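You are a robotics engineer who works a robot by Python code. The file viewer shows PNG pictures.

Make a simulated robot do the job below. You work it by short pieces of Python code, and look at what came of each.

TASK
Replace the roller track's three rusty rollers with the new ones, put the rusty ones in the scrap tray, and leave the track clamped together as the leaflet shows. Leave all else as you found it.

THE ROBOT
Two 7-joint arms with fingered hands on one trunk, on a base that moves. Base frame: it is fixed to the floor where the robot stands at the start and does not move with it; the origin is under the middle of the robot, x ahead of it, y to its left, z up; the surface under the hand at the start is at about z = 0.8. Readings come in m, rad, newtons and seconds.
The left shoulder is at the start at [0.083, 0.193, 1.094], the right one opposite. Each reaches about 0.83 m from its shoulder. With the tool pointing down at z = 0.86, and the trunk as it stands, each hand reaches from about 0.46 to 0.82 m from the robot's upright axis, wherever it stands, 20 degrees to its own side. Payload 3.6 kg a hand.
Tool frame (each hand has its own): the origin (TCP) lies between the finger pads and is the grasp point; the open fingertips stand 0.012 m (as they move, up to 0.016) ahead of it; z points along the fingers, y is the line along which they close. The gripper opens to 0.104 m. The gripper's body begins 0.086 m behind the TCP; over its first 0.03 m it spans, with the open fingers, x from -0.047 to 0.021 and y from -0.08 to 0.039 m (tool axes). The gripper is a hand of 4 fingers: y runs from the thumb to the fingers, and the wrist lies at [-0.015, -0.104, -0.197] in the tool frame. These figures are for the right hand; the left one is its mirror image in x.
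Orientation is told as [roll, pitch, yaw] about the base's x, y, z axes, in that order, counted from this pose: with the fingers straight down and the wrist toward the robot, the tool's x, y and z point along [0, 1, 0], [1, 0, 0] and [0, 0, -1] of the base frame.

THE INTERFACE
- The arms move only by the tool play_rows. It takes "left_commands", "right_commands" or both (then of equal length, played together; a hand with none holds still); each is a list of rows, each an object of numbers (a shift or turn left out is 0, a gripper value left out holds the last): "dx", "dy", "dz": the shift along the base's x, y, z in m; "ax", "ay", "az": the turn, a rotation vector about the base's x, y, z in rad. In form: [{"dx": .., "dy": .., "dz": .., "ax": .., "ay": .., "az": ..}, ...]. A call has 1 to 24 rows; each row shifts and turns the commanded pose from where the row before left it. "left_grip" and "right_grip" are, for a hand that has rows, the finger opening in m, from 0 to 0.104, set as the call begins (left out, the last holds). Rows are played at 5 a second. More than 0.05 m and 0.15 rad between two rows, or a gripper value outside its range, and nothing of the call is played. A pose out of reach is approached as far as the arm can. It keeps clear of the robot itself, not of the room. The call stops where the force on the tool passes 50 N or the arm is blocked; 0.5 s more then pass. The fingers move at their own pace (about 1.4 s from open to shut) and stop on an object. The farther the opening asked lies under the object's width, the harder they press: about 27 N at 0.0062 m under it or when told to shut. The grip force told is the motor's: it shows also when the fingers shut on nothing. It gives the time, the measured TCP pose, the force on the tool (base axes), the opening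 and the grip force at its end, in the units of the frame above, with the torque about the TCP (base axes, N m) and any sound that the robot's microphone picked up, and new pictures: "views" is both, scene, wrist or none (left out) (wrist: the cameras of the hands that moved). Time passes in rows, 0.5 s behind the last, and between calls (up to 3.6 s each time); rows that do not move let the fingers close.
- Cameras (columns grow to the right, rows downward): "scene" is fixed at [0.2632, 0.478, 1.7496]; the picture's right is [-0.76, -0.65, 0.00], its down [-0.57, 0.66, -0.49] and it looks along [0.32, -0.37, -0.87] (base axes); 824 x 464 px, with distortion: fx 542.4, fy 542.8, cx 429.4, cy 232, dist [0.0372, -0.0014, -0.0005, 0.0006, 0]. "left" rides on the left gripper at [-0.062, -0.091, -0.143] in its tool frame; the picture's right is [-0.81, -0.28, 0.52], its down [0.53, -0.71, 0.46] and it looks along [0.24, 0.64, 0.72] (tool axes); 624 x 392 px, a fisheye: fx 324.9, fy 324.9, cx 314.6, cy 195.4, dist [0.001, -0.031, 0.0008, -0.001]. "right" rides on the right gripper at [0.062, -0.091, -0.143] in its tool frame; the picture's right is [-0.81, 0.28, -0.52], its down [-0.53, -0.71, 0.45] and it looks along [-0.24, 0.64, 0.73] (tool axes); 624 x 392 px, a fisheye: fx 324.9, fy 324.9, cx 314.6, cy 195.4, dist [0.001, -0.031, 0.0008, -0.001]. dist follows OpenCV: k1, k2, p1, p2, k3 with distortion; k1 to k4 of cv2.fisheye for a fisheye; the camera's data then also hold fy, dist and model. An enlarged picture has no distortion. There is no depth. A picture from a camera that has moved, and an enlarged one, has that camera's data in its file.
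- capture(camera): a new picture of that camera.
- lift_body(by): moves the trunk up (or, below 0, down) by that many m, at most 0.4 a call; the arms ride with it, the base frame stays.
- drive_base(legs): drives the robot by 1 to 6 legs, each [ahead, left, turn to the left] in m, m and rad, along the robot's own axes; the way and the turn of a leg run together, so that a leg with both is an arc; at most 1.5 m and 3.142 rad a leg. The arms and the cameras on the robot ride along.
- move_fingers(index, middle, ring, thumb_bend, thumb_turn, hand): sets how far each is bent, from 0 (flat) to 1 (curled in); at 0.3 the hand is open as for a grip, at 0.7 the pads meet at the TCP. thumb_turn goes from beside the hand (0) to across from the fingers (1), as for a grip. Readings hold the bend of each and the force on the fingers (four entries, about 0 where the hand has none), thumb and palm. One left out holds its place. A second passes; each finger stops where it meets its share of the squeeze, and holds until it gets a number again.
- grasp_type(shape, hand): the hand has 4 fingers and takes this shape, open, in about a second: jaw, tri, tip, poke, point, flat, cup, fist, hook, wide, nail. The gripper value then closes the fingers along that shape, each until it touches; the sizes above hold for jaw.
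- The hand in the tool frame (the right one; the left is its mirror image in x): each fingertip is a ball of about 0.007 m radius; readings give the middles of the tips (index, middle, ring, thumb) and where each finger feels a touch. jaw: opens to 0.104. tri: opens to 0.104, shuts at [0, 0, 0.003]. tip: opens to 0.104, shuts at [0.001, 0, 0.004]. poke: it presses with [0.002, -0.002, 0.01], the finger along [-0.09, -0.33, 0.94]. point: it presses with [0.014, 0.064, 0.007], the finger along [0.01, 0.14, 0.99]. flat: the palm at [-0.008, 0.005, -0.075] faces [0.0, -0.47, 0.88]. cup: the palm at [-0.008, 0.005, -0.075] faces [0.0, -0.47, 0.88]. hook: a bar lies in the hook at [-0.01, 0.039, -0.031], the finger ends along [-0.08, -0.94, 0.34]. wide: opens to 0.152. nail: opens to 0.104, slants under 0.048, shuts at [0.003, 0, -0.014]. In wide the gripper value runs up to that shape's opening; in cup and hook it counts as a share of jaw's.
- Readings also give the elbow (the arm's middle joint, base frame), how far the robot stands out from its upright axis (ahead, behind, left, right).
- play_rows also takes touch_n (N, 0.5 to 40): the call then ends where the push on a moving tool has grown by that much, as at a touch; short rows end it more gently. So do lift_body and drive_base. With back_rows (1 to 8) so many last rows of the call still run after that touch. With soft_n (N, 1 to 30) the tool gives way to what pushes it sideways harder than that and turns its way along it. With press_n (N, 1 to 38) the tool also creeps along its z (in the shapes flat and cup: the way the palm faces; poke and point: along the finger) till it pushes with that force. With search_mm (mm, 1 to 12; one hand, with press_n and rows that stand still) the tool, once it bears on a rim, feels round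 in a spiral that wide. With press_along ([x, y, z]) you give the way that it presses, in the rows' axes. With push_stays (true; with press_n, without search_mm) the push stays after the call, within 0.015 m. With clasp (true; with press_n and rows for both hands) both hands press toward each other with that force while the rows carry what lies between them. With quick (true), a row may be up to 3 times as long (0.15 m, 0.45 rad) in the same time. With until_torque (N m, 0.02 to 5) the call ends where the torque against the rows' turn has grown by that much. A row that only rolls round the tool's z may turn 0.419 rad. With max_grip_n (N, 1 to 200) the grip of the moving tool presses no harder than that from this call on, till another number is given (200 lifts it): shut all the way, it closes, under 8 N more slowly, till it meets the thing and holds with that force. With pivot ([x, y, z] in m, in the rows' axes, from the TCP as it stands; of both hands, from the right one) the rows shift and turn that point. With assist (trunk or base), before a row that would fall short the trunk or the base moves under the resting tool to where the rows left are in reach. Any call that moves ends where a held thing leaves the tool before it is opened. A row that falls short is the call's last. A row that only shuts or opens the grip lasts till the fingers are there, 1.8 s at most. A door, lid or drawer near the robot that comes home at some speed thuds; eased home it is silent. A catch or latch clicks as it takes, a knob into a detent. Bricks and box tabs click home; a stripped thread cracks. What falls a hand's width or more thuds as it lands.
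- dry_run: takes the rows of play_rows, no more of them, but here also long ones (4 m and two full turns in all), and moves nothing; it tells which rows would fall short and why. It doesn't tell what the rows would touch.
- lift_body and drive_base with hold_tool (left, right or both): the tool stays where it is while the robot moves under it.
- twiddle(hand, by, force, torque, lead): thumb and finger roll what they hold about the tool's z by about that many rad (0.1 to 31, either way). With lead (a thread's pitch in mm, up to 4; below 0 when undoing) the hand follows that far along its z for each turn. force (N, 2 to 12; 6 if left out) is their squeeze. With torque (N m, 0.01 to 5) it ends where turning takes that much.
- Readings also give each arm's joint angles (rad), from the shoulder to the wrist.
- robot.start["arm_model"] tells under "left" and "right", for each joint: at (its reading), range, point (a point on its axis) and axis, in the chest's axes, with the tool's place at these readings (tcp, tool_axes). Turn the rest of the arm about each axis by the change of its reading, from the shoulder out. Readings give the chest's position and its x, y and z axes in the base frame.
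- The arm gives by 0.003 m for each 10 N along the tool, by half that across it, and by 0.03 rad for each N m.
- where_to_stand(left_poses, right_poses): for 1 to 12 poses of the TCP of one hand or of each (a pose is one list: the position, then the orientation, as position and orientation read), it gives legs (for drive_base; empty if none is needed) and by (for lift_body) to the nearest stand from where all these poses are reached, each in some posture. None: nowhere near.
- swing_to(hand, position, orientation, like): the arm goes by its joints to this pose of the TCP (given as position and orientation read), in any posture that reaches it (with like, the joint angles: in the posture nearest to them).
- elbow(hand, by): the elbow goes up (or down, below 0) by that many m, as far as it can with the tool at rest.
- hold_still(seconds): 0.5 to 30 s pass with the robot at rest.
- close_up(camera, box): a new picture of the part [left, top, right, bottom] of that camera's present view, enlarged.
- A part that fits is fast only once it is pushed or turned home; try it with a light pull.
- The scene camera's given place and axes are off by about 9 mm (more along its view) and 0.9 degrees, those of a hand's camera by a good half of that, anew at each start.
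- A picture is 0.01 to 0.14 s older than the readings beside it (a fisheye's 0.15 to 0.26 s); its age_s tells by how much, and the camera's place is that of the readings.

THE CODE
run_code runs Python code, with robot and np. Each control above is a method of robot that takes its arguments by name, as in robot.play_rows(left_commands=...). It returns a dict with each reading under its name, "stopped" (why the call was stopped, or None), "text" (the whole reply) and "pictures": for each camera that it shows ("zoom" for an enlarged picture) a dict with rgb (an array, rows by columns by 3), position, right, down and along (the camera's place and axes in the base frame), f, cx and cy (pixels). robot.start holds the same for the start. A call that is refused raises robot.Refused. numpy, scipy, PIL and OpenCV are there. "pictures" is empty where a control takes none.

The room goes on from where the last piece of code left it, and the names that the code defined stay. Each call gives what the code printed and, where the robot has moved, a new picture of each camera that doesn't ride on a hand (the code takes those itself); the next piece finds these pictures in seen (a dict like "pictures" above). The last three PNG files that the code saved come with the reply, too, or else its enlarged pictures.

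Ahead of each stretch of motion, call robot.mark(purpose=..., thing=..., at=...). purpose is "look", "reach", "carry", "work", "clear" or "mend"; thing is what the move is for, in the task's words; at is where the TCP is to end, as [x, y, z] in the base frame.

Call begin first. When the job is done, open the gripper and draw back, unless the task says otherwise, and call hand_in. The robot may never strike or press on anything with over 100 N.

Request:
begin()

```text
The code runs in /workdir/runs/start0.
clock: 0.0
left_position: [0.5246, 0.2868, 1.0975]
left_orientation: [0.0, 0.0, 0.0]
left_force: [-0.2, -0.1, 0.0]
left_wrist_torque: [0.0, -0.03, -0.01]
left_gripper_width: 0.1036
left_grip_force: 0.1
left_shape: jaw
left_bend: [0.3, 0.3, 0.3, 0.3, 0.97]
left_finger forces: [0.0, 0.2, 0.0, 0.0, 0.0, 0.1]
left_fingertips: [[-0.0053, 0.0579, 0.0034], [0.0103, 0.0588, 0.0041], [0.0284, 0.0607, 0.0002], [0.0, -0.0594, 0.0019]]
left_joint angles: [1.873, 0.862, -0.443, 1.861, 1.098, -2.011, 0.564]
left_elbow: [0.295, 0.4207, 1.063]
right_position: [0.5529, -0.1812, 1.1179]
right_orientation: [0.001, -0.002, 0.001]
right_force: [0.8, -0.2, 0.4]
right_wrist_torque: [-0.01, 0.0, -0.03]
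right_gripper_width: 0.1036
right_grip_force: 0.0
right_shape: jaw
right_bend: [0.3, 0.3, 0.3, 0.3, 0.97]
right_finger forces: [0.0, 0.1, 0.1, 0.0, 0.0, 0.1]
right_fingertips: [[0.0057, 0.0582, 0.003], [-0.0104, 0.0591, 0.003], [-0.0282, 0.059, -0.0004], [0.0004, -0.059, 0.0024]]
right_joint angles: [2.199, 0.716, -0.881, 1.763, -1.97, 1.895, -2.316]
right_elbow: [0.3313, -0.3788, 1.124]
trunk travel left (down, up): [-0.325, 0.211]
robot x, y, heading: [0.001, -0.0009, -0.002]
stands out: [0.629, 0.279, 0.5, 0.459]
chest position: [0.0658, 0.0009, 1.1044]
chest axes: [[0.8388, 0.0, -0.5444], [0.0, 1.0, 0.0], [0.5444, 0.0, 0.8388]]
at 0 s; pictures: scene
```

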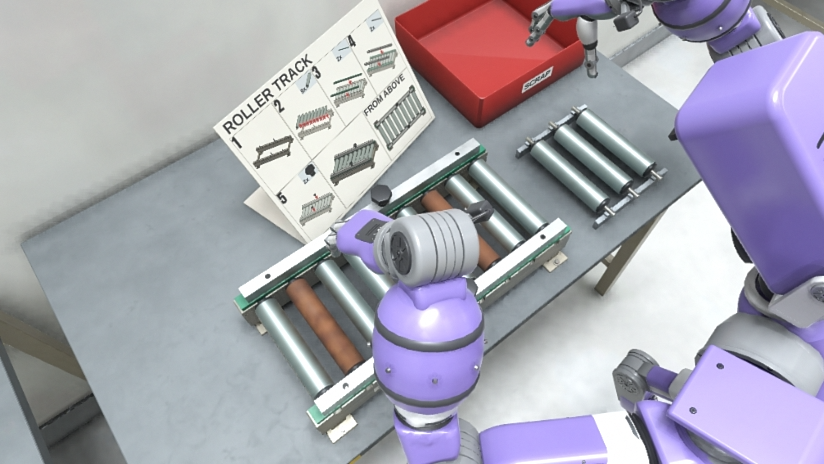

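```python
import numpy as np, cv2, json
from PIL import Image
print({k:(v if k not in('pictures','text') else '...') for k,v in robot.start.items()})
def save(p,name,scale=1):
    im=Image.fromarray(p['rgb'])
    if scale!=1: im=im.resize((int(im.width*scale),int(im.height*scale)),Image.LANCZOS)
    im.save(name)
z=robot.close_up(camera='scene',box=[205,0,445,250])
print(z['text']); print({k:v for k,v in z['pictures']['zoom'].items() if k!='rgb'}, z['pictures']['zoom']['rgb'].shape)
save(z['pictures']['zoom'],'leaf.png')
l=robot.capture(camera='left'); r=robot.capture(camera='right')
save(l['pictures']['left'],'l.png',1.5); save(r['pictures']['right'],'r.png',1.5)
print({k:v for k,v in l['pictures']['left'].items() if k!='rgb'})
```

```text
{'stopped': None, 'text': '...', 'clock': 0.0, 'left_position': [0.5246, 0.2868, 1.0975], 'left_orientation': [0.0, 0.0, 0.0], 'left_force': [-0.2, -0.1, 0.0], 'left_wrist_torque': [0.0, -0.03, -0.01], 'left_gripper_width': 0.1036, 'left_grip_force': 0.1, 'left_shape': 'jaw', 'left_bend': [0.3, 0.3, 0.3, 0.3, 0.97], 'left_finger forces': [0.0, 0.2, 0.0, 0.0, 0.0, 0.1], 'left_fingertips': [[-0.0053, 0.0579, 0.0034], [0.0103, 0.0588, 0.0041], [0.0284, 0.0607, 0.0002], [0.0, -0.0594, 0.0019]], 'left_joint angles': [1.873, 0.862, -0.443, 1.861, 1.098, -2.011, 0.564], 'left_elbow': [0.295, 0.4207, 1.063], 'right_position': [0.5529, -0.1812, 1.1179], 'right_orientation': [0.001, -0.002, 0.001], 'right_force': [0.8, -0.2, 0.4], 'right_wrist_torque': [-0.01, 0.0, -0.03], 'right_gripper_width': 0.1036, 'right_grip_force': 0.0, 'right_shape': 'jaw', 'right_bend': [0.3, 0.3, 0.3, 0.3, 0.97], 'right_finger forces': [0.0, 0.1, 0.1, 0.0, 0.0, 0.1], 'right_fingertips': [[0.0057, 0.0582, 0.003], [-0.0104, 0.0591, 0.003], [-0.0282, 0.059, -0.0004], [0.0004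, -0.059, 0.0024]], 'right_joint angles': [2.199, 0.716, -0.881, 1.763, -1.97, 1.895, -2.316], 'right_elbow': [0.3313, -0.3788, 1.124], 'trunk travel left (down, up)': [-0.325, 0.211], 'robot x, y, heading': [0.001, -0.0009, -0.002], 'stands out': [0.629, 0.279, 0.5, 0.459], 'chest position': [0.0658, 0.0009, 1.1044], 'chest axes': [[0.8388, 0.0, -0.5444], [0.0, 1.0, 0.0], [0.5444, 0.0, 0.8388]], 'pictures': '...', 'arm_model': {'left': {'at': [1.87344, 0.86237, -0.44279, 1.86035, 1.09711, -2.0101, 0.56426], 'range': [[-1.15192, 2.96706], [-0.40143, 2.56563], [-2.56563, 2.56563], [0.03491, 2.51327], [-2.86234, 2.86234], [-2.00713, 2.00713], [-3.00197, 3.00197]], 'point': [[0.02, 0.1246, 0.0], [0.02, 0.1926, 0.0], [0.0781, 0.2637, 0.0182], [0.215, 0.4214, 0.0885], [0.22, 0.3957, 0.1815], [0.193, 0.3009, 0.3508], [0.2447, 0.3009, 0.3319]], 'axis': [[0.0, -1.0, 0.0], [-0.2981, 0.0, 0.9545], [-0.621, -0.7594, -0.1939], [0.7827, -0.5879, -0.2045], [0.1378, 0.484, -0.8642], [-0.1831, -0.845, -0.5024], [-0.9396, 0.0, 0.3423]], 'slides': [False, False, False, False, False, False, False], 'tcp': [0.388, 0.2859, 0.2422], 'tool_axes': [[0.0, 1.0, -0.0001], [0.8388, 0.0001, 0.5444], [0.5444, 0.0, -0.8388]]}, 'right': {'at': [2.19911, 0.71593, -0.88139, 1.76261, -1.96995, 1.8963, -2.31588], 'range': [[-1.15192, 2.96706], [-0.40143, 2.56563], [-2.56563, 2.56563], [0.03491, 2.51327], [-2.86234, 2.86234], [-2.00713, 2.00713], [-3.00197, 3.00197]], 'point': [[0.02, -0.1246, 0.0], [0.02, -0.1926, 0.0], [0.0771, -0.254, 0.0415], [0.2115, -0.3804, 0.162], [0.2217, -0.3318, 0.2449], [0.2058, -0.1954, 0.3846], [0.2575, -0.1954, 0.3658]], 'axis': [[0.0, -1.0, 0.0], [0.5877, 0.0, -0.8091], [0.6104, -0.6564, 0.4434], [-0.7913, -0.4799, 0.3789], [-0.0811, 0.6965, 0.7129], [-0.2509, 0.678, -0.691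], [0.9399, -0.0001, -0.3414]], 'slides': [False, False, False, False, False, False, False], 'tcp': [0.4009, -0.1804, 0.2761], 'tool_axes': [[0.0001, 1.0, -0.0002], [0.8383, 0.0, 0.5452], [0.5452, -0.0002, -0.8383]]}}}
1.85 times; it has an f, cx and cy of its own
{'position': array([0.2632, 0.478 , 1.7496]), 'right': array([-0.7577, -0.6527,  0.    ]), 'down': array([-0.5673,  0.6585, -0.4945]), 'along': array([ 0.3228, -0.3747, -0.8692]), 'f': 1005.6, 'cx': 604.3, 'cy': 426.5, 'age_s': 0.045} (460, 824, 3)
{'position': array([0.4335, 0.2219, 1.241 ]), 'right': array([-0.2754, -0.8104, -0.517 ]), 'down': array([-0.7133,  0.5328, -0.4552]), 'along': array([ 0.6444,  0.2434, -0.7249]), 'f': 324.9, 'cx': 314.6, 'cy': 195.4, 'fy': 324.9, 'dist': array([ 0.001 , -0.031 ,  0.0008, -0.001 ]), 'model': 'fisheye', 'age_s': 0.169}
at 0 s; pictures: leaf.png, l.png, r.png
```

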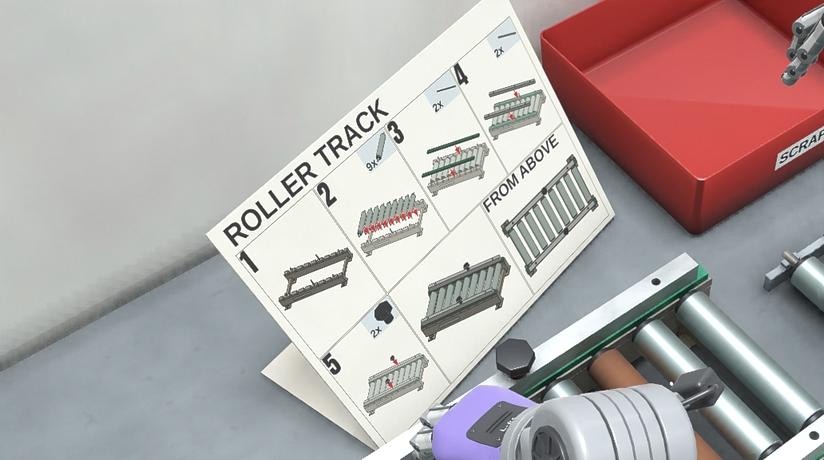

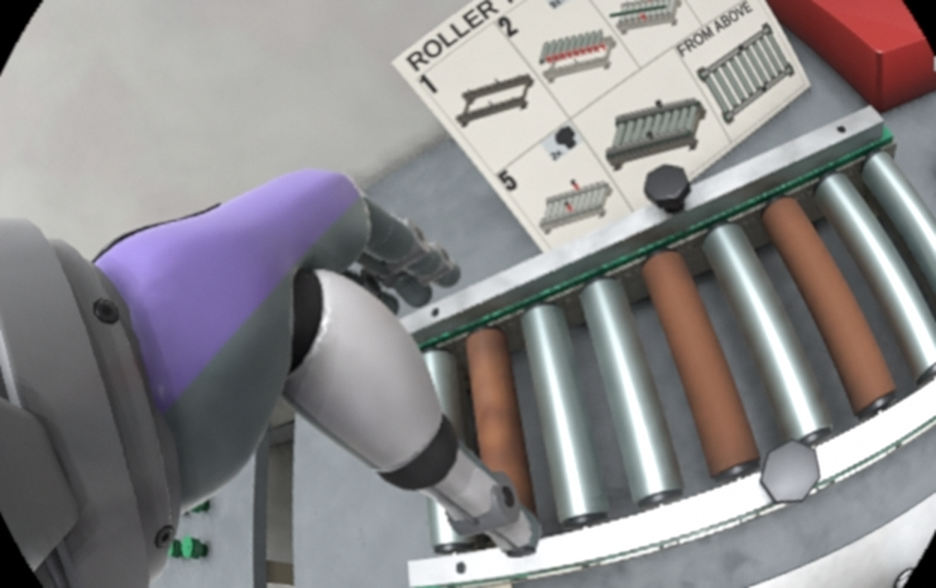

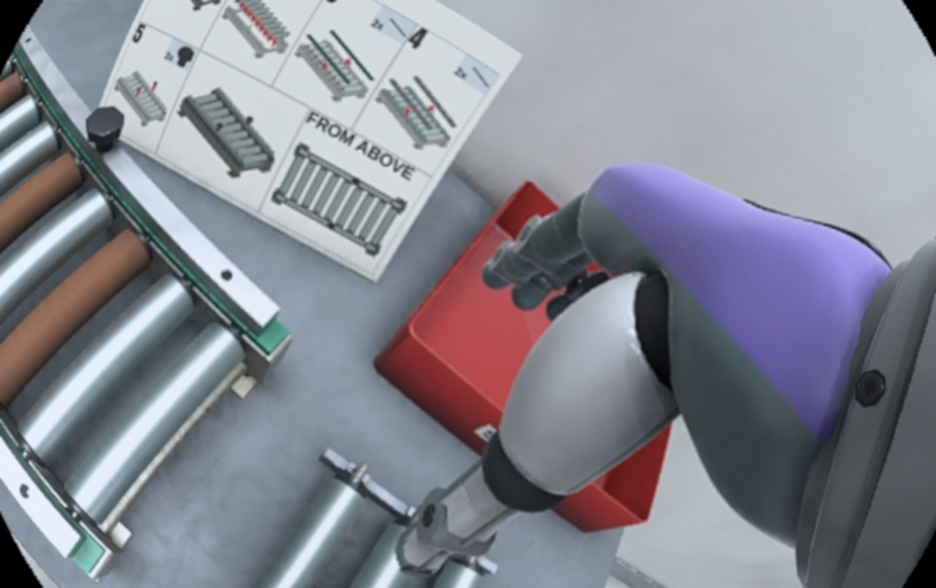

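```python
def zoom(cam,box,name):
    z=robot.close_up(camera=cam,box=box); p=z['pictures']['zoom']; save(p,name); return p
zoom('scene',[240,95,345,175],'a.png')
zoom('scene',[315,10,420,115],'b.png')
zoom('scene',[275,120,400,235],'c.png')
```

```text
at 0 s; pictures: a.png, b.png, c.png
```

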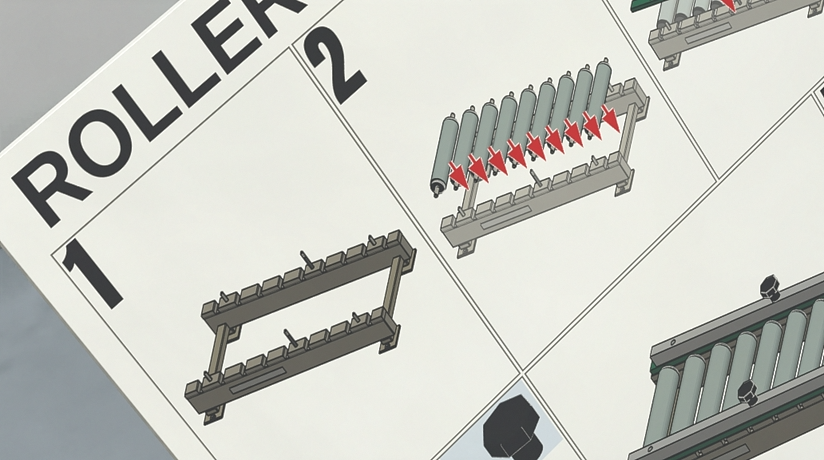

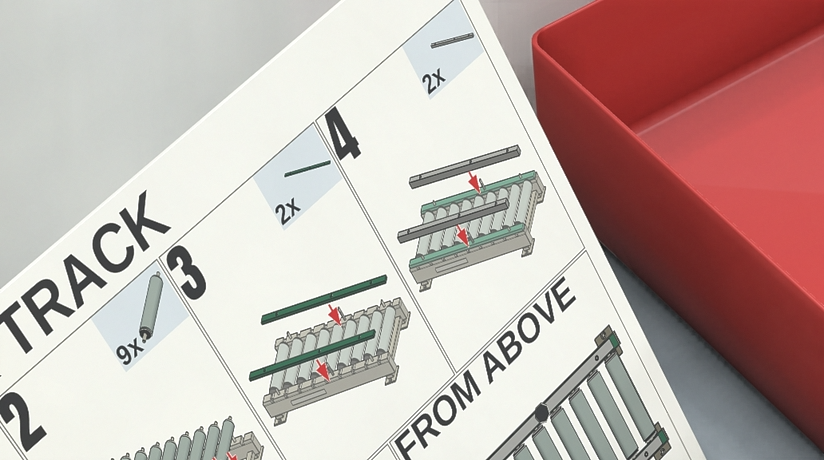

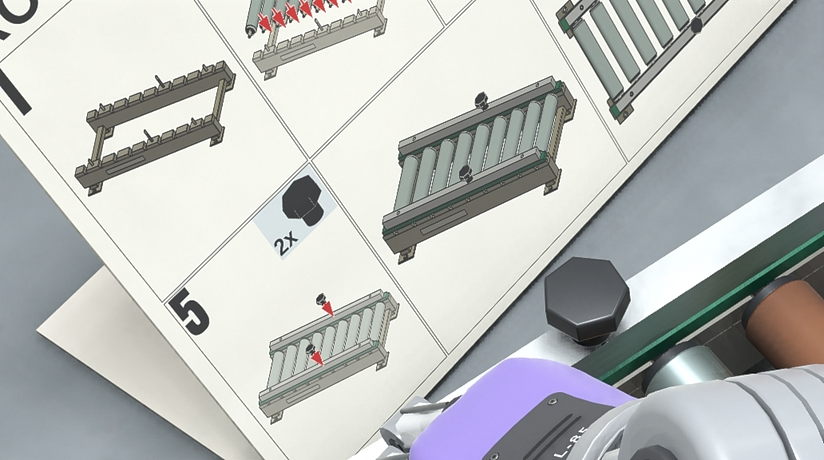

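```python
zoom('right',[170,0,340,120],'a.png')
zoom('right',[60,20,290,190],'b.png')
zoom('left',[320,0,540,170],'c.png')
```

```text
at 0 s; pictures: a.png, b.png, c.png
```

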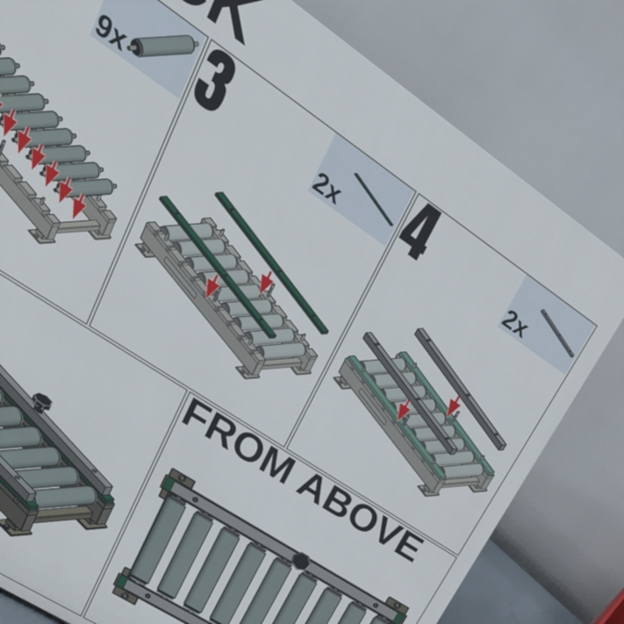

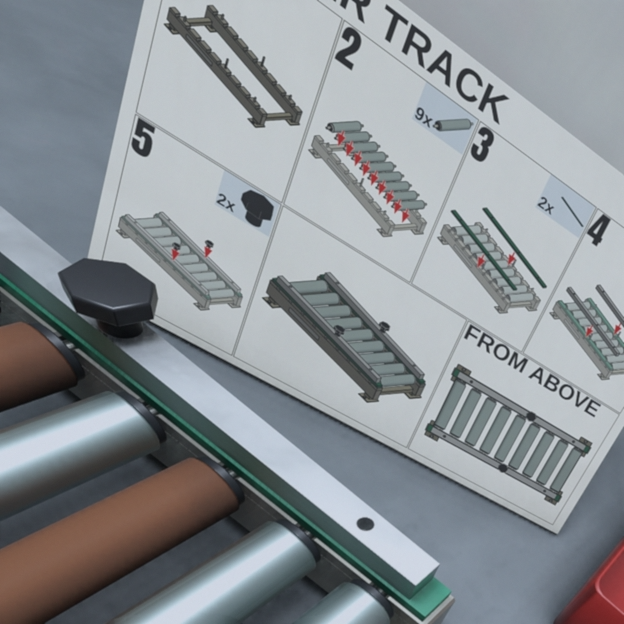

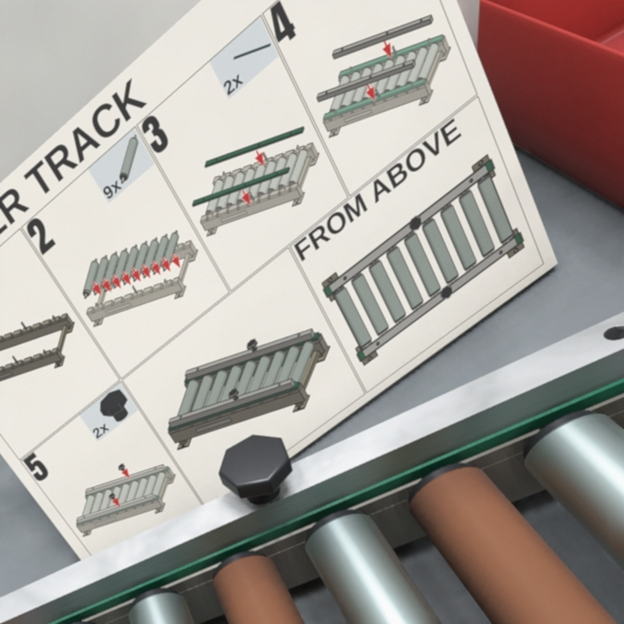

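```python
zoom('scene',[220,255,400,445],'a.png')
zoom('scene',[440,120,600,290],'b.png')
zoom('scene',[500,90,690,240],'c.png')
```

```text
at 0 s; pictures: a.png, b.png, c.png
```

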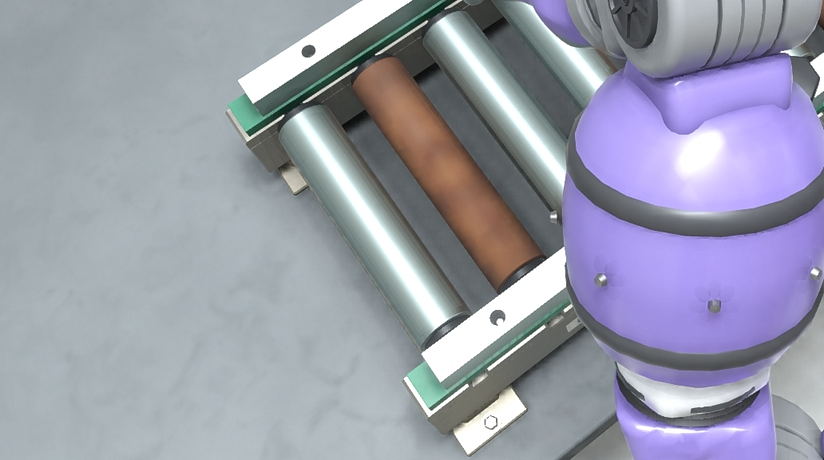

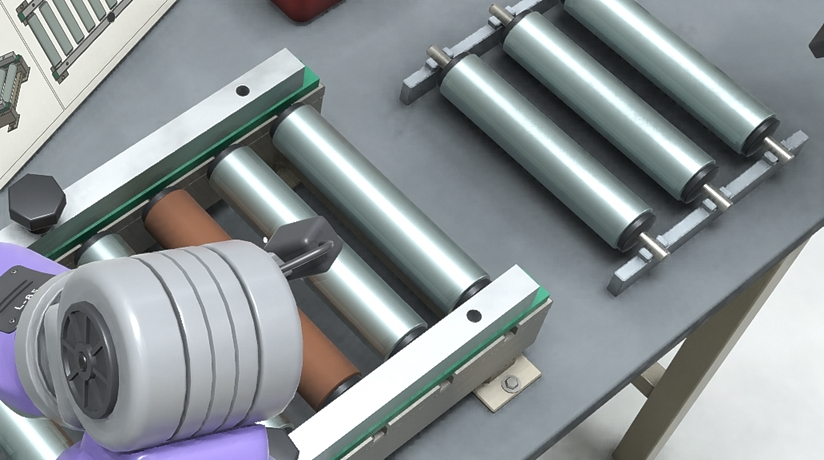

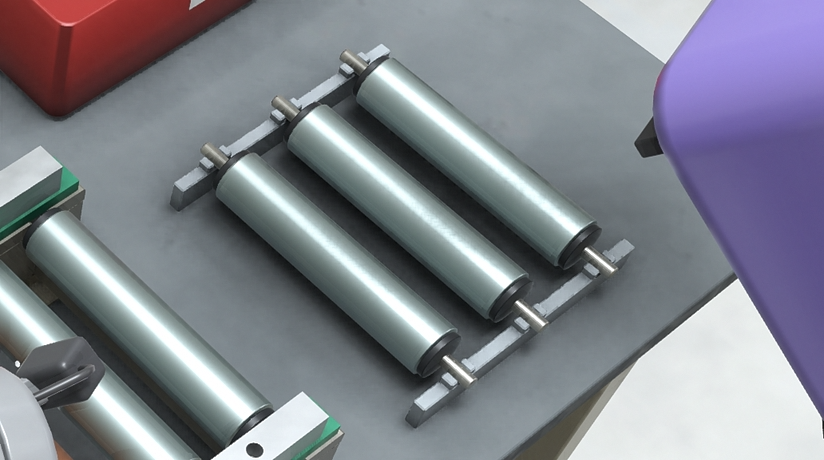

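```python
zoom('right',[110,150,220,270],'a.png')
zoom('right',[0,290,110,392],'b.png')
zoom('left',[470,260,580,360],'c.png')
```

```text
at 0 s; pictures: a.png, b.png, c.png
```

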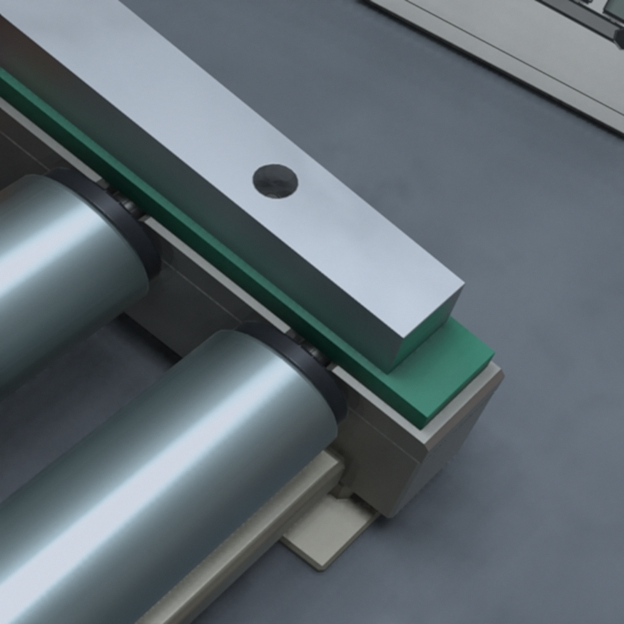

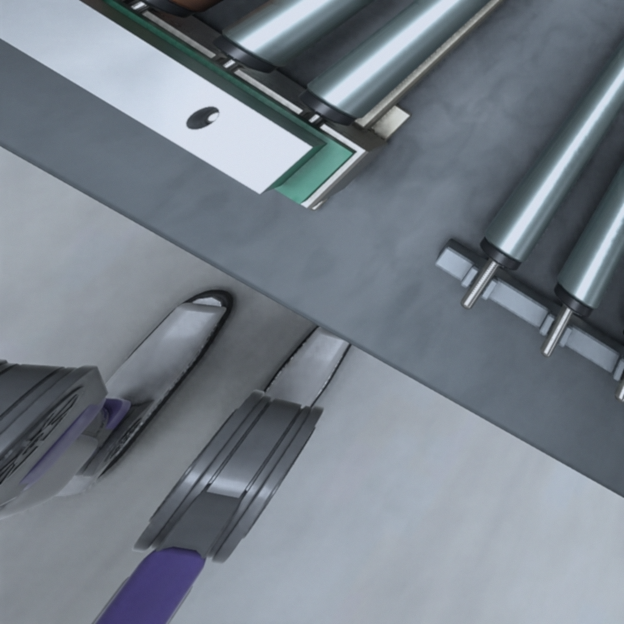

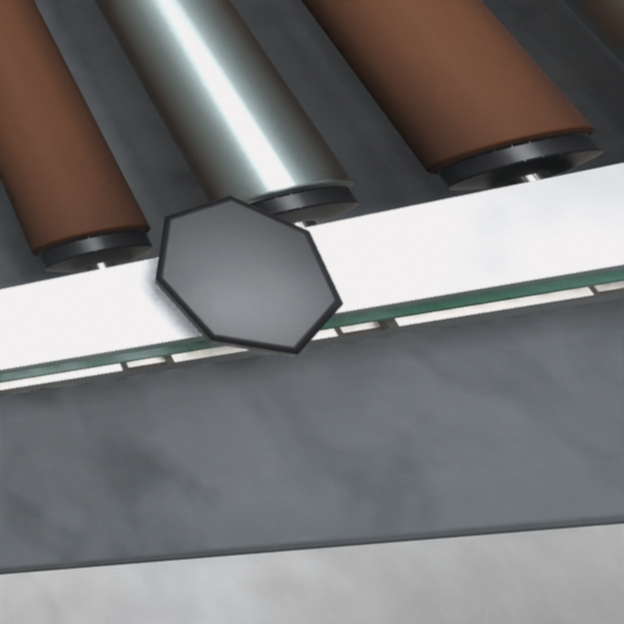

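```python
import pickle
from scipy.spatial.transform import Rotation as Rot
np.set_printoptions(precision=4,suppress=True,linewidth=160)
SD=np.array([0.0372,-0.0014,-0.0005,0.0006,0])
def camR(p): 
    R=np.array([p['right'],p['down'],p['along']],float).T
    u,s,vt=np.linalg.svd(R); return u@vt
def ray_c(p,uv):
    u,v=uv; fy=p.get('fy',p['f'])
    K=np.array([[p['f'],0,p['cx']],[0,fy,p['cy']],[0,0,1.]])
    pt=np.array([[[u,v]]],float)
    if p.get('model')=='fisheye':
        x=(u-p['cx'])/p['f']; y=(v-p['cy'])/fy; td=np.hypot(x,y); k=p['dist']; th=td
        for _ in range(30):
            g=th*(1+k[0]*th**2+k[1]*th**4+k[2]*th**6+k[3]*th**8)-td
            th-=g/(1+3*k[0]*th**2+5*k[1]*th**4+7*k[2]*th**6+9*k[3]*th**8)
        d=np.array([x/td*np.sin(th),y/td*np.sin(th),np.cos(th)])
    elif 'dist' in p and p['dist'] is not None:
        q=cv2.undistortPoints(pt,K,np.array(p['dist'],float))[0,0]; d=np.array([q[0],q[1],1])
    else: d=np.array([(u-p['cx'])/p['f'],(v-p['cy'])/fy,1])
    return d/np.linalg.norm(d)
def ray(p,uv): return np.array(p['position'],float), camR(p)@ray_c(p,uv)
def proj(p,X):
    X=np.atleast_2d(X); c=(X-np.array(p['position']))@camR(p); fy=p.get('fy',p['f'])
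    if p.get('model')=='fisheye':
        r=np.hypot(c[:,0],c[:,1]); th=np.arctan2(r,c[:,2]); k=p['dist']
        td=th*(1+k[0]*th**2+k[1]*th**4+k[2]*th**6+k[3]*th**8)
        return np.c_[p['cx']+p['f']*td*c[:,0]/r,p['cy']+fy*td*c[:,1]/r]
    K=np.array([[p['f'],0,p['cx']],[0,fy,p['cy']],[0,0,1.]])
    D=np.array(p['dist'],float) if p.get('dist') is not None else np.zeros(5)
    return cv2.projectPoints(c,np.zeros(3),np.zeros(3),K,D)[0][:,0]
def onz(p,uv,z):
    o,d=ray(p,uv); return o+d*(z-o[2])/d[2]
def tri(obs):
    A=np.zeros((3,3));b=np.zeros(3);rs=[ray(p,uv) for p,uv in obs]
    for o,d in rs:
        M=np.eye(3)-np.outer(d,d);A+=M;b+=M@o
    X=np.linalg.solve(A,b)
    return X,[round(float(np.linalg.norm(np.cross(X-o,d))),4) for o,d in rs]
P={}
P['S0']=robot.capture(camera='scene')['pictures']['scene']; P['L0']=l['pictures']['left']; P['R0']=r['pictures']['right']
print({k:v for k,v in P['S0'].items() if k!='rgb'})
P['s1']=zoom('scene',[225,265,315,335],'a.png')
P['s2']=zoom('scene',[290,365,380,445],'b.png')
P['s3']=zoom('scene',[430,128,520,198],'c.png')
for k in ['s1','s2','s3']: print({a:v for a,v in P[k].items() if a!='rgb'})
```

```text
{'position': array([0.2632, 0.478 , 1.7496]), 'right': array([-0.7577, -0.6527,  0.    ]), 'down': array([-0.5673,  0.6585, -0.4945]), 'along': array([ 0.3228, -0.3747, -0.8692]), 'f': 542.4, 'cx': 429.4, 'cy': 232.0, 'fy': 542.8, 'dist': array([ 0.0372, -0.0014, -0.0005,  0.0006,  0.    ]), 'model': 'radial', 'age_s': 0.045}
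{'position': array([0.2632, 0.478 , 1.7496]), 'right': array([-0.7577, -0.6527,  0.    ]), 'down': array([-0.5673,  0.6585, -0.4945]), 'along': array([ 0.3228, -0.3747, -0.8692]), 'f': 3572.4, 'cx': 1457.7, 'cy': -216.6, 'age_s': 0.045}
{'position': array([0.2632, 0.478 , 1.7496]), 'right': array([-0.7577, -0.6527,  0.    ]), 'down': array([-0.5673,  0.6585, -0.4945]), 'along': array([ 0.3228, -0.3747, -0.8692]), 'f': 3142.9, 'cx': 956.7, 'cy': -767.3, 'age_s': 0.045}
{'position': array([0.2632, 0.478 , 1.7496]), 'right': array([-0.7577, -0.6527,  0.    ]), 'down': array([-0.5673,  0.6585, -0.4945]), 'along': array([ 0.3228, -0.3747, -0.8692]), 'f': 3572.4, 'cx': 112.1, 'cy': 683.3, 'age_s': 0.045}
at 0 s; pictures: a.png, b.png, c.png
```

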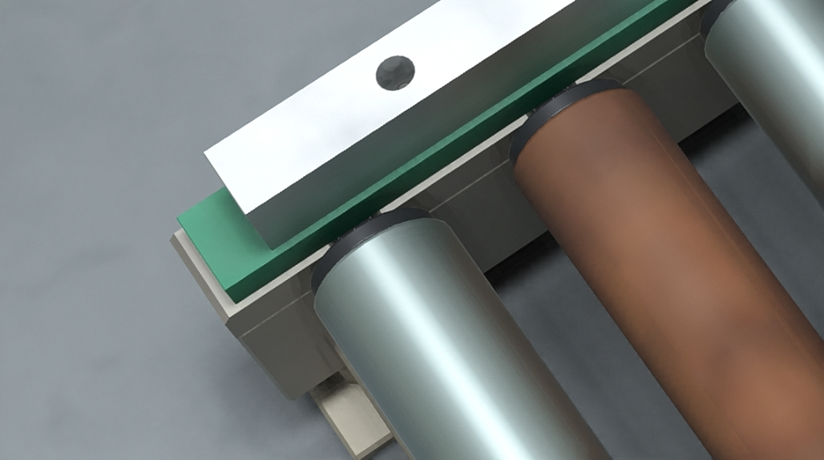

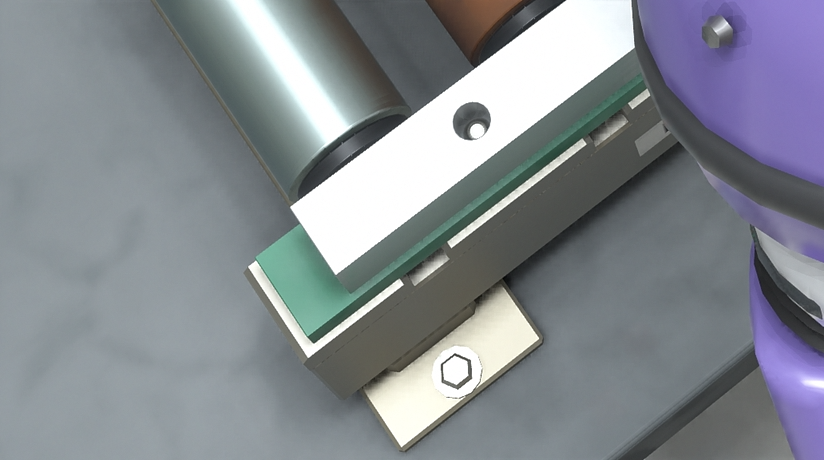

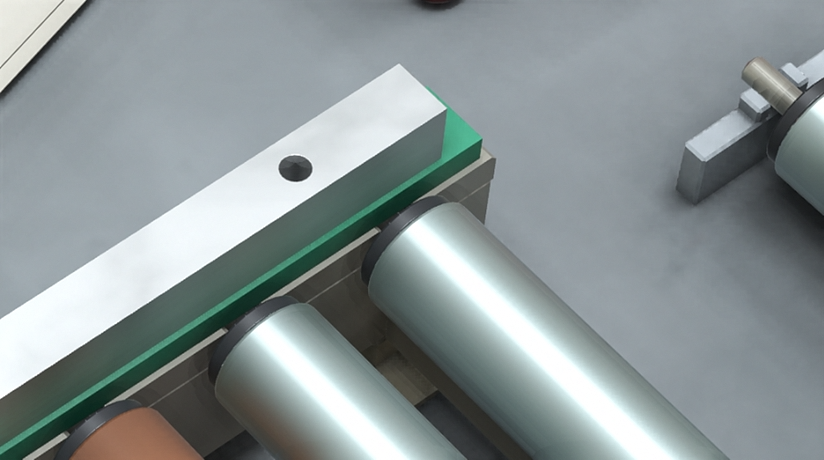

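```python
P['s4']=zoom('scene',[510,205,600,275],'a.png')
P['s5']=zoom('scene',[345,165,425,225],'b.png')
P['s6']=zoom('scene',[505,95,605,175],'c.png')
```

```text
at 0 s; pictures: a.png, b.png, c.png
```

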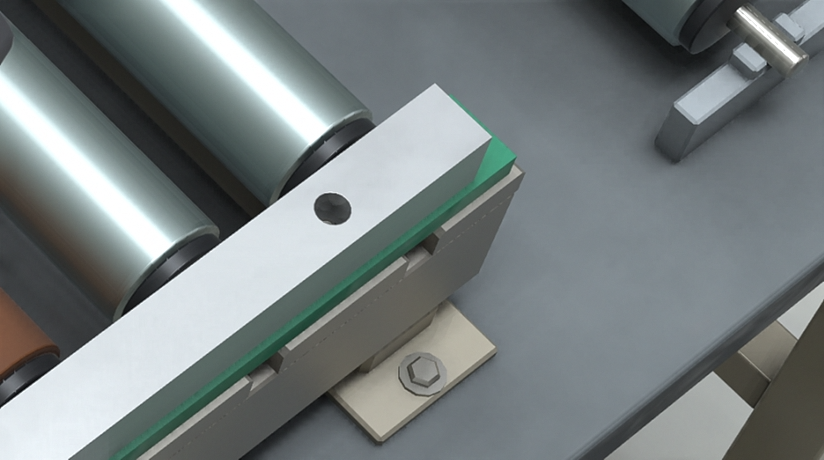

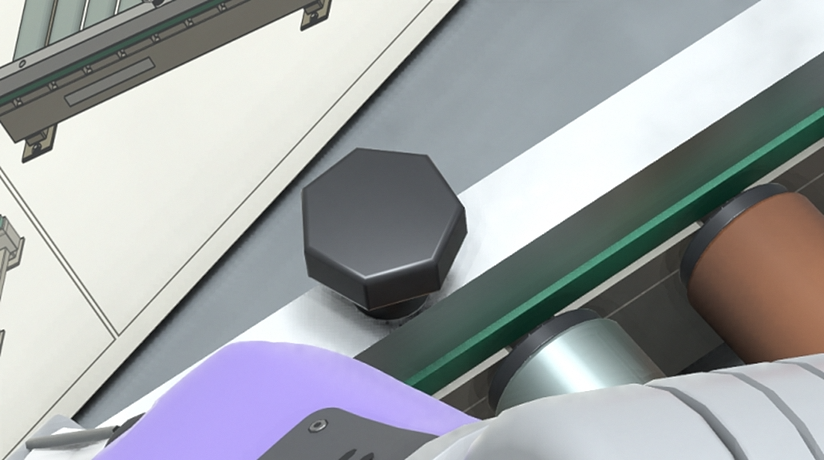

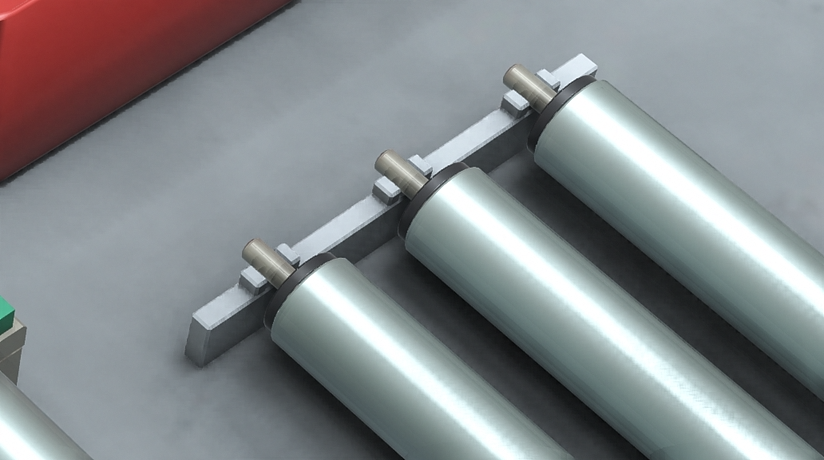

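```python
P['r1']=zoom('right',[130,165,210,245],'a.png')
P['r2']=zoom('right',[0,310,85,392],'b.png')
P['r3']=zoom('right',[35,55,105,125],'c.png')
for k in ['r1','r2','r3']: print({a:v for a,v in P[k].items() if a!='rgb'})
```

```text
{'position': array([ 0.4601, -0.1177,  1.2613]), 'right': array([ 0.2751, -0.8094,  0.5188]), 'down': array([-0.7125, -0.534 , -0.4552]), 'along': array([ 0.6455, -0.2445, -0.7236]), 'f': 1992.4, 'cx': 1288.8, 'cy': 244.2, 'age_s': 0.163}
{'position': array([ 0.4601, -0.1177,  1.2613]), 'right': array([ 0.2751, -0.8094,  0.5188]), 'down': array([-0.7125, -0.534 , -0.4552]), 'along': array([ 0.6455, -0.2445, -0.7236]), 'f': 370.3, 'cx': 793.9, 'cy': -170.2, 'age_s': 0.163}
{'position': array([ 0.4601, -0.1177,  1.2613]), 'right': array([ 0.2751, -0.8094,  0.5188]), 'down': array([-0.7125, -0.534 , -0.4552]), 'along': array([ 0.6455, -0.2445, -0.7236]), 'f': 1052.5, 'cx': 1438.7, 'cy': 810.1, 'age_s': 0.163}
at 0 s; pictures: a.png, b.png, c.png
```

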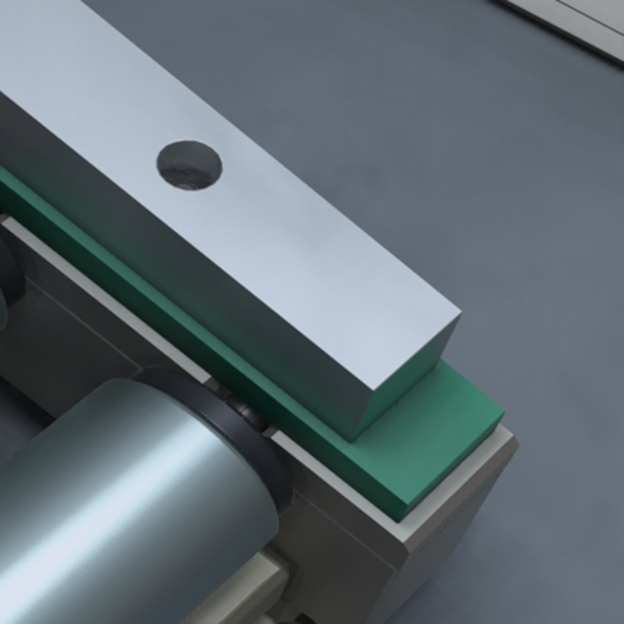

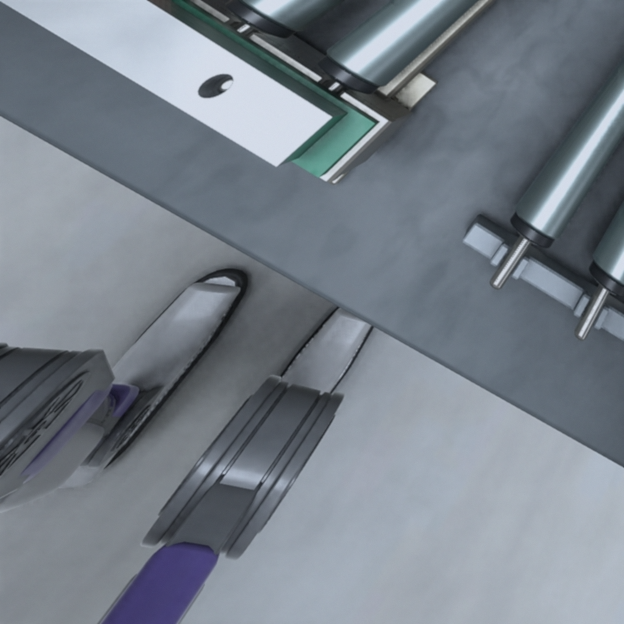

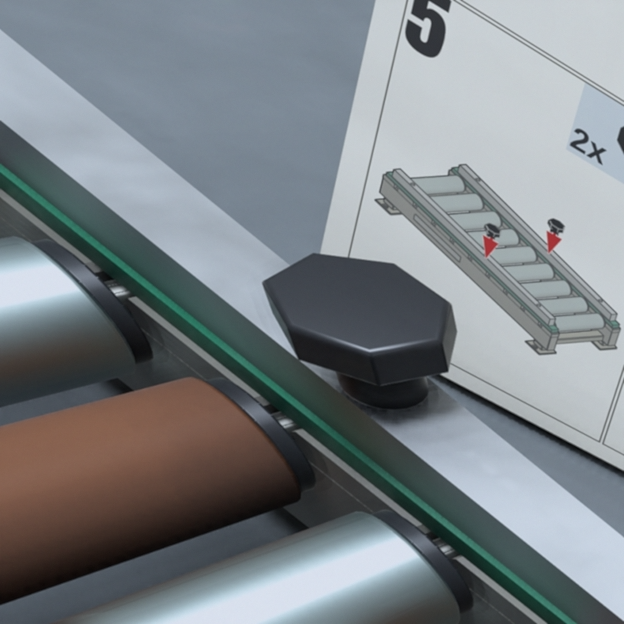

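```python
P['l1']=zoom('left',[535,55,610,130],'a.png')
P['l2']=zoom('left',[260,325,335,392],'b.png')
P['l3']=zoom('left',[410,90,480,160],'c.png')
```

```text
at 0 s; pictures: a.png, b.png, c.png
```

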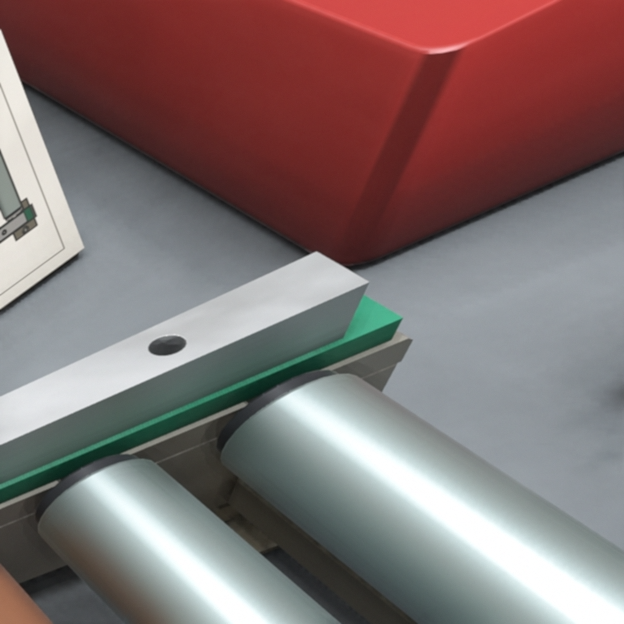

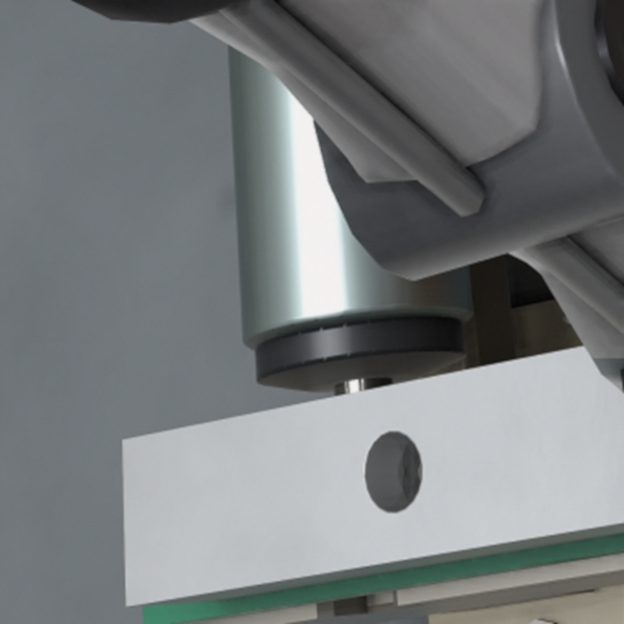

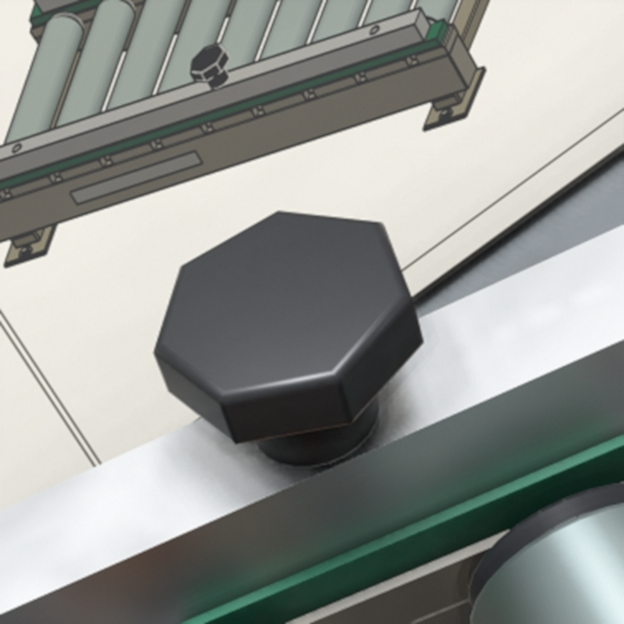

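```python
P['l4']=zoom('left',[255,175,325,245],'a.png')
P['l5']=zoom('left',[490,280,560,350],'b.png')
P['r4']=zoom('right',[200,285,290,375],'c.png')
```

```text
at 0 s; pictures: a.png, b.png, c.png
```

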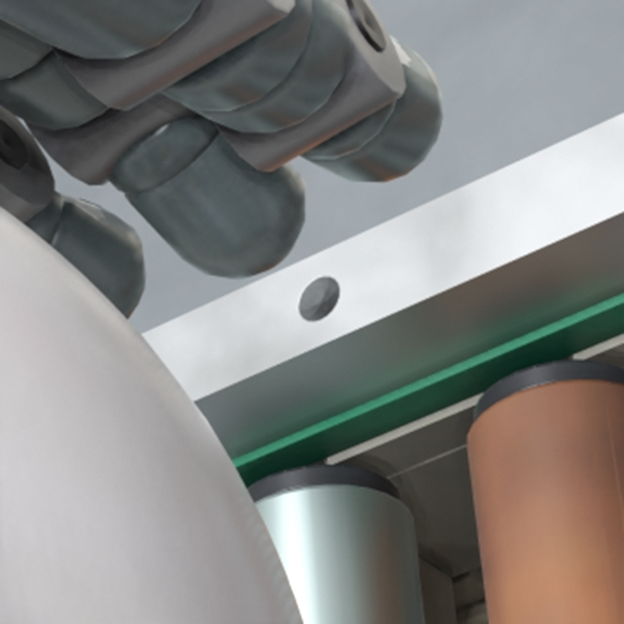

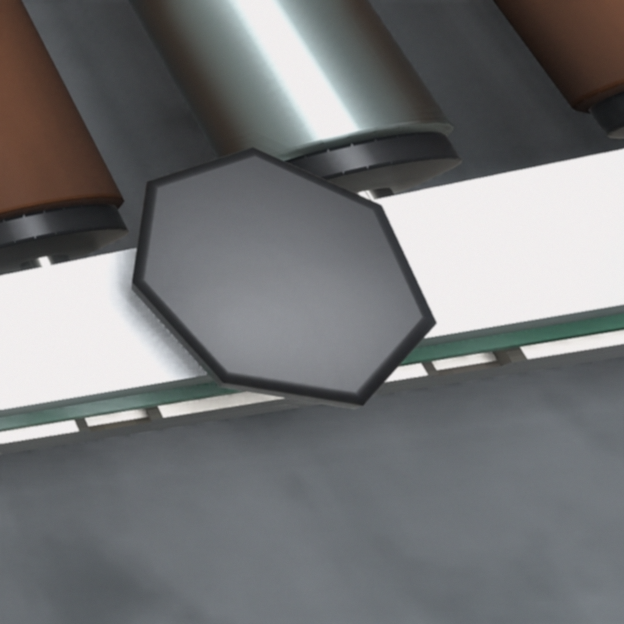

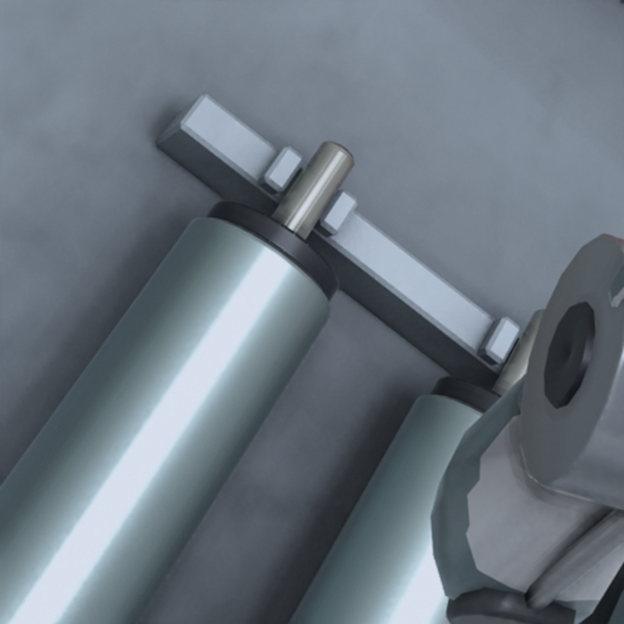

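```python
OBS={
'hFL':[('s1',(395,73)),('l4',(319,298))],
'hFR':[('s3',(295,168)),('r1',(189,165)),('l1',(167,345))],
'cFRp':[('s3',(399,64)),('r1',(461,314)),('l1',(317,251))],
'cFRm':[('s3',(447,109)),('r1',(373,391)),('l1',(368,284))],
'gFRm':[('s3',(482,140)),('r1',(409,506)),('l1',(403,319))],
'hNL':[('s2',(472,121)),('l2',(393,472))],
'hNR':[('s4',(333,208)),('r2',(216,86))],
'cNLp':[('s2',(290,207)),('l2',(122,440))],
'cNLm':[('s2',(336,275)),('l2',(127,606))],
'cNRp':[('s4',(436,83)),('r2',(333,117))],
'cNRm':[('s4',(492,137)),('r2',(277,166))],
'kF':[('s5',(380,212.4)),('l3',(281.6,302.6)),('r3',(361.3,303.3))],
'rackFa':[('s6',(192,314)),('r4',(204,95))],
'rackFb':[('s6',(209,331)),('r4',(181,126))],
'rackNa':[('s4',(673,103)),('r2',(476,224))],
'rackNb':[('s4',(695,124)),('r2',(463,240))],
}
for k,o in OBS.items(): print(k,*tri([(P[a],uv) for a,uv in o]))
```

```text
hFL [0.7137 0.3642 0.9321] [0.001, 0.001]
hFR [ 0.6442 -0.0402  0.9169] [0.0058, 0.0026, 0.0057]
cFRp [ 0.6465 -0.0919  0.9149] [0.0057, 0.0026, 0.0053]
cFRm [ 0.6253 -0.0877  0.9144] [0.006, 0.0025, 0.0056]
gFRm [ 0.6207 -0.1027  0.8896] [0.0057, 0.0025, 0.0054]
hNL [0.4921 0.407  0.932 ] [0.0025, 0.0025]
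hNR [0.4118 0.0008 0.9259] [0.0021, 0.0021]
cNLp [0.5119 0.4524 0.9306] [0.0022, 0.0022]
cNLm [0.4914 0.4565 0.9299] [0.0026, 0.0026]
cNRp [ 0.4132 -0.0491  0.9259] [0.0018, 0.0018]
cNRm [ 0.3924 -0.0449  0.9261] [0.0019, 0.0019]
kF [0.6742 0.1352 0.9528] [0.0047, 0.0052, 0.003]
rackFa [ 0.5925 -0.1893  0.8333] [0.0017, 0.0017]
rackFb [ 0.5839 -0.1879  0.8322] [0.0014, 0.0014]
rackNa [ 0.3723 -0.147   0.8365] [0.0021, 0.0021]
rackNb [ 0.3638 -0.1452  0.8362] [0.0018, 0.0018]
at 0 s; pictures: none, as the robot has not moved
```

```python
from scipy.optimize import least_squares
def camof(k): return {'s':'scene','l':'left','r':'right'}[k[0].lower()]
CAL={c:np.zeros(6) for c in['scene','left','right']}
def corr(p,c):
    R=camR(p); q=dict(p); q['position']=np.array(p['position'])+R@c[:3]
    R2=R@Rot.from_rotvec(c[3:]).as_matrix(); q['right'],q['down'],q['along']=R2.T; return q
def C(k): return corr(P[k],CAL[camof(k)])
PLANES=[['hFL','hFR','cFRp','cFRm','hNL','hNR','cNLp','cNLm','cNRp','cNRm'],['rackFa','rackFb','rackNa','rackNb']]
KNOWN={}
def BA(OBS,extra=None,verbose=True):
    names=list(OBS); X0=[tri([(C(a),uv) for a,uv in OBS[n]])[0] for n in names]
    cams=['scene','left','right']
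    pre={n:[(camof(a),np.array(P[a]['position']),camR(P[a]),ray_c(P[a],uv)) for a,uv in OBS[n]] for n in names}
    def res(v):
        cal={c:v[6*i:6*i+6] for i,c in enumerate(cams)}; Rc={c:Rot.from_rotvec(cal[c][3:]).as_matrix() for c in cams}
        X=dict(zip(names,v[18:].reshape(-1,3))); out=[]
        for n in names:
            for c,o,R,d in pre[n]:
                out+=list(np.cross(X[n]-o-R@cal[c][:3],R@Rc[c]@d)/(0.0005 if c=='scene' else 0.0006))
        for c in cams:
            s=1 if c=='scene' else 0.6
            out+=list(cal[c][:3]/(np.array([.005,.005,.008])*s))+list(cal[c][3:]/(0.009*s))
        for pl in PLANES:
            zs=np.array([X[n][2] for n in pl if n in X]); out+=list((zs-zs.mean())/0.0004)
        if extra: out+=list(extra(X))
        return np.array(out)
    v0=np.r_[np.concatenate([CAL[c] for c in cams]),np.ravel(X0)]
    s=least_squares(res,v0,loss='soft_l1',f_scale=2)
    for i,c in enumerate(cams): CAL[c]=s.x[6*i:6*i+6]
    X=dict(zip(names,s.x[18:].reshape(-1,3)))
    cov=np.linalg.inv(s.jac.T@s.jac); sd=np.sqrt(np.diag(cov))
    if verbose:
        print('cost',s.cost,CAL)
        for i,n in enumerate(names): print(n,X[n],'sd',sd[18+3*i:21+3*i],tri([(C(a),uv) for a,uv in OBS[n]])[1])
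    return X
X=BA(OBS)
print(np.linalg.norm(X['hFL']-X['hFR']),np.linalg.norm(X['hNL']-X['hNR']),np.linalg.norm(X['hFL']-X['hNL']),np.linalg.norm(X['hFR']-X['hNR']))
```

```text
cost 5.131528932804842 {'scene': array([-0.0021,  0.0038, -0.0024,  0.001 , -0.0005,  0.0012]), 'left': array([ 0.0022, -0.0005, -0.0071,  0.0011,  0.0022, -0.0053]), 'right': array([-0.0006, -0.0017,  0.0036,  0.001 , -0.0006,  0.0063])}
hFL [0.7208 0.3664 0.9215] sd [0.005  0.0039 0.0054] [0.0, 0.0]
hFR [ 0.6426 -0.0401  0.9216] sd [0.0043 0.0029 0.0054] [0.0001, 0.0001, 0.0001]
cFRp [ 0.6438 -0.0903  0.9216] sd [0.0043 0.0031 0.0054] [0.0001, 0.0002, 0.0002]
cFRm [ 0.6227 -0.0861  0.9215] sd [0.0041 0.0031 0.0054] [0.0003, 0.0001, 0.0002]
gFRm [ 0.6181 -0.1007  0.8971] sd [0.0042 0.0032 0.0057] [0.0002, 0.0002, 0.0001]
hNL [0.4924 0.4104 0.9216] sd [0.0035 0.0041 0.0054] [0.0001, 0.0001]
hNR [0.4141 0.0033 0.9216] sd [0.0031 0.0027 0.0054] [0.0001, 0.0001]
cNLp [0.5124 0.4565 0.9216] sd [0.0036 0.0045 0.0054] [0.0, 0.0]
cNLm [0.4911 0.4605 0.9216] sd [0.0035 0.0046 0.0054] [0.0001, 0.0001]
cNRp [ 0.4154 -0.0469  0.9216] sd [0.0031 0.0029 0.0054] [0.0001, 0.0001]
cNRm [ 0.3944 -0.0426  0.9216] sd [0.0031 0.0029 0.0054] [0.0001, 0.0001]
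kF [0.6758 0.134  0.9525] sd [0.0044 0.0026 0.0051] [0.0002, 0.0001, 0.0002]
rackFa [ 0.595  -0.1875  0.8307] sd [0.0042 0.0039 0.0065] [0.0, 0.0]
rackFb [ 0.5859 -0.1856  0.8307] sd [0.0042 0.0039 0.0065] [0.0002, 0.0002]
rackNa [ 0.3742 -0.1454  0.8308] sd [0.0033 0.0036 0.0065] [0.0002, 0.0002]
rackNb [ 0.3655 -0.1434  0.8307] sd [0.0033 0.0036 0.0065] [0.0001, 0.0001]
0.4138957014089322 0.4145226336878152 0.23257359223010532 0.23259863720341947
at 0 s; pictures: none, as the robot has not moved
```

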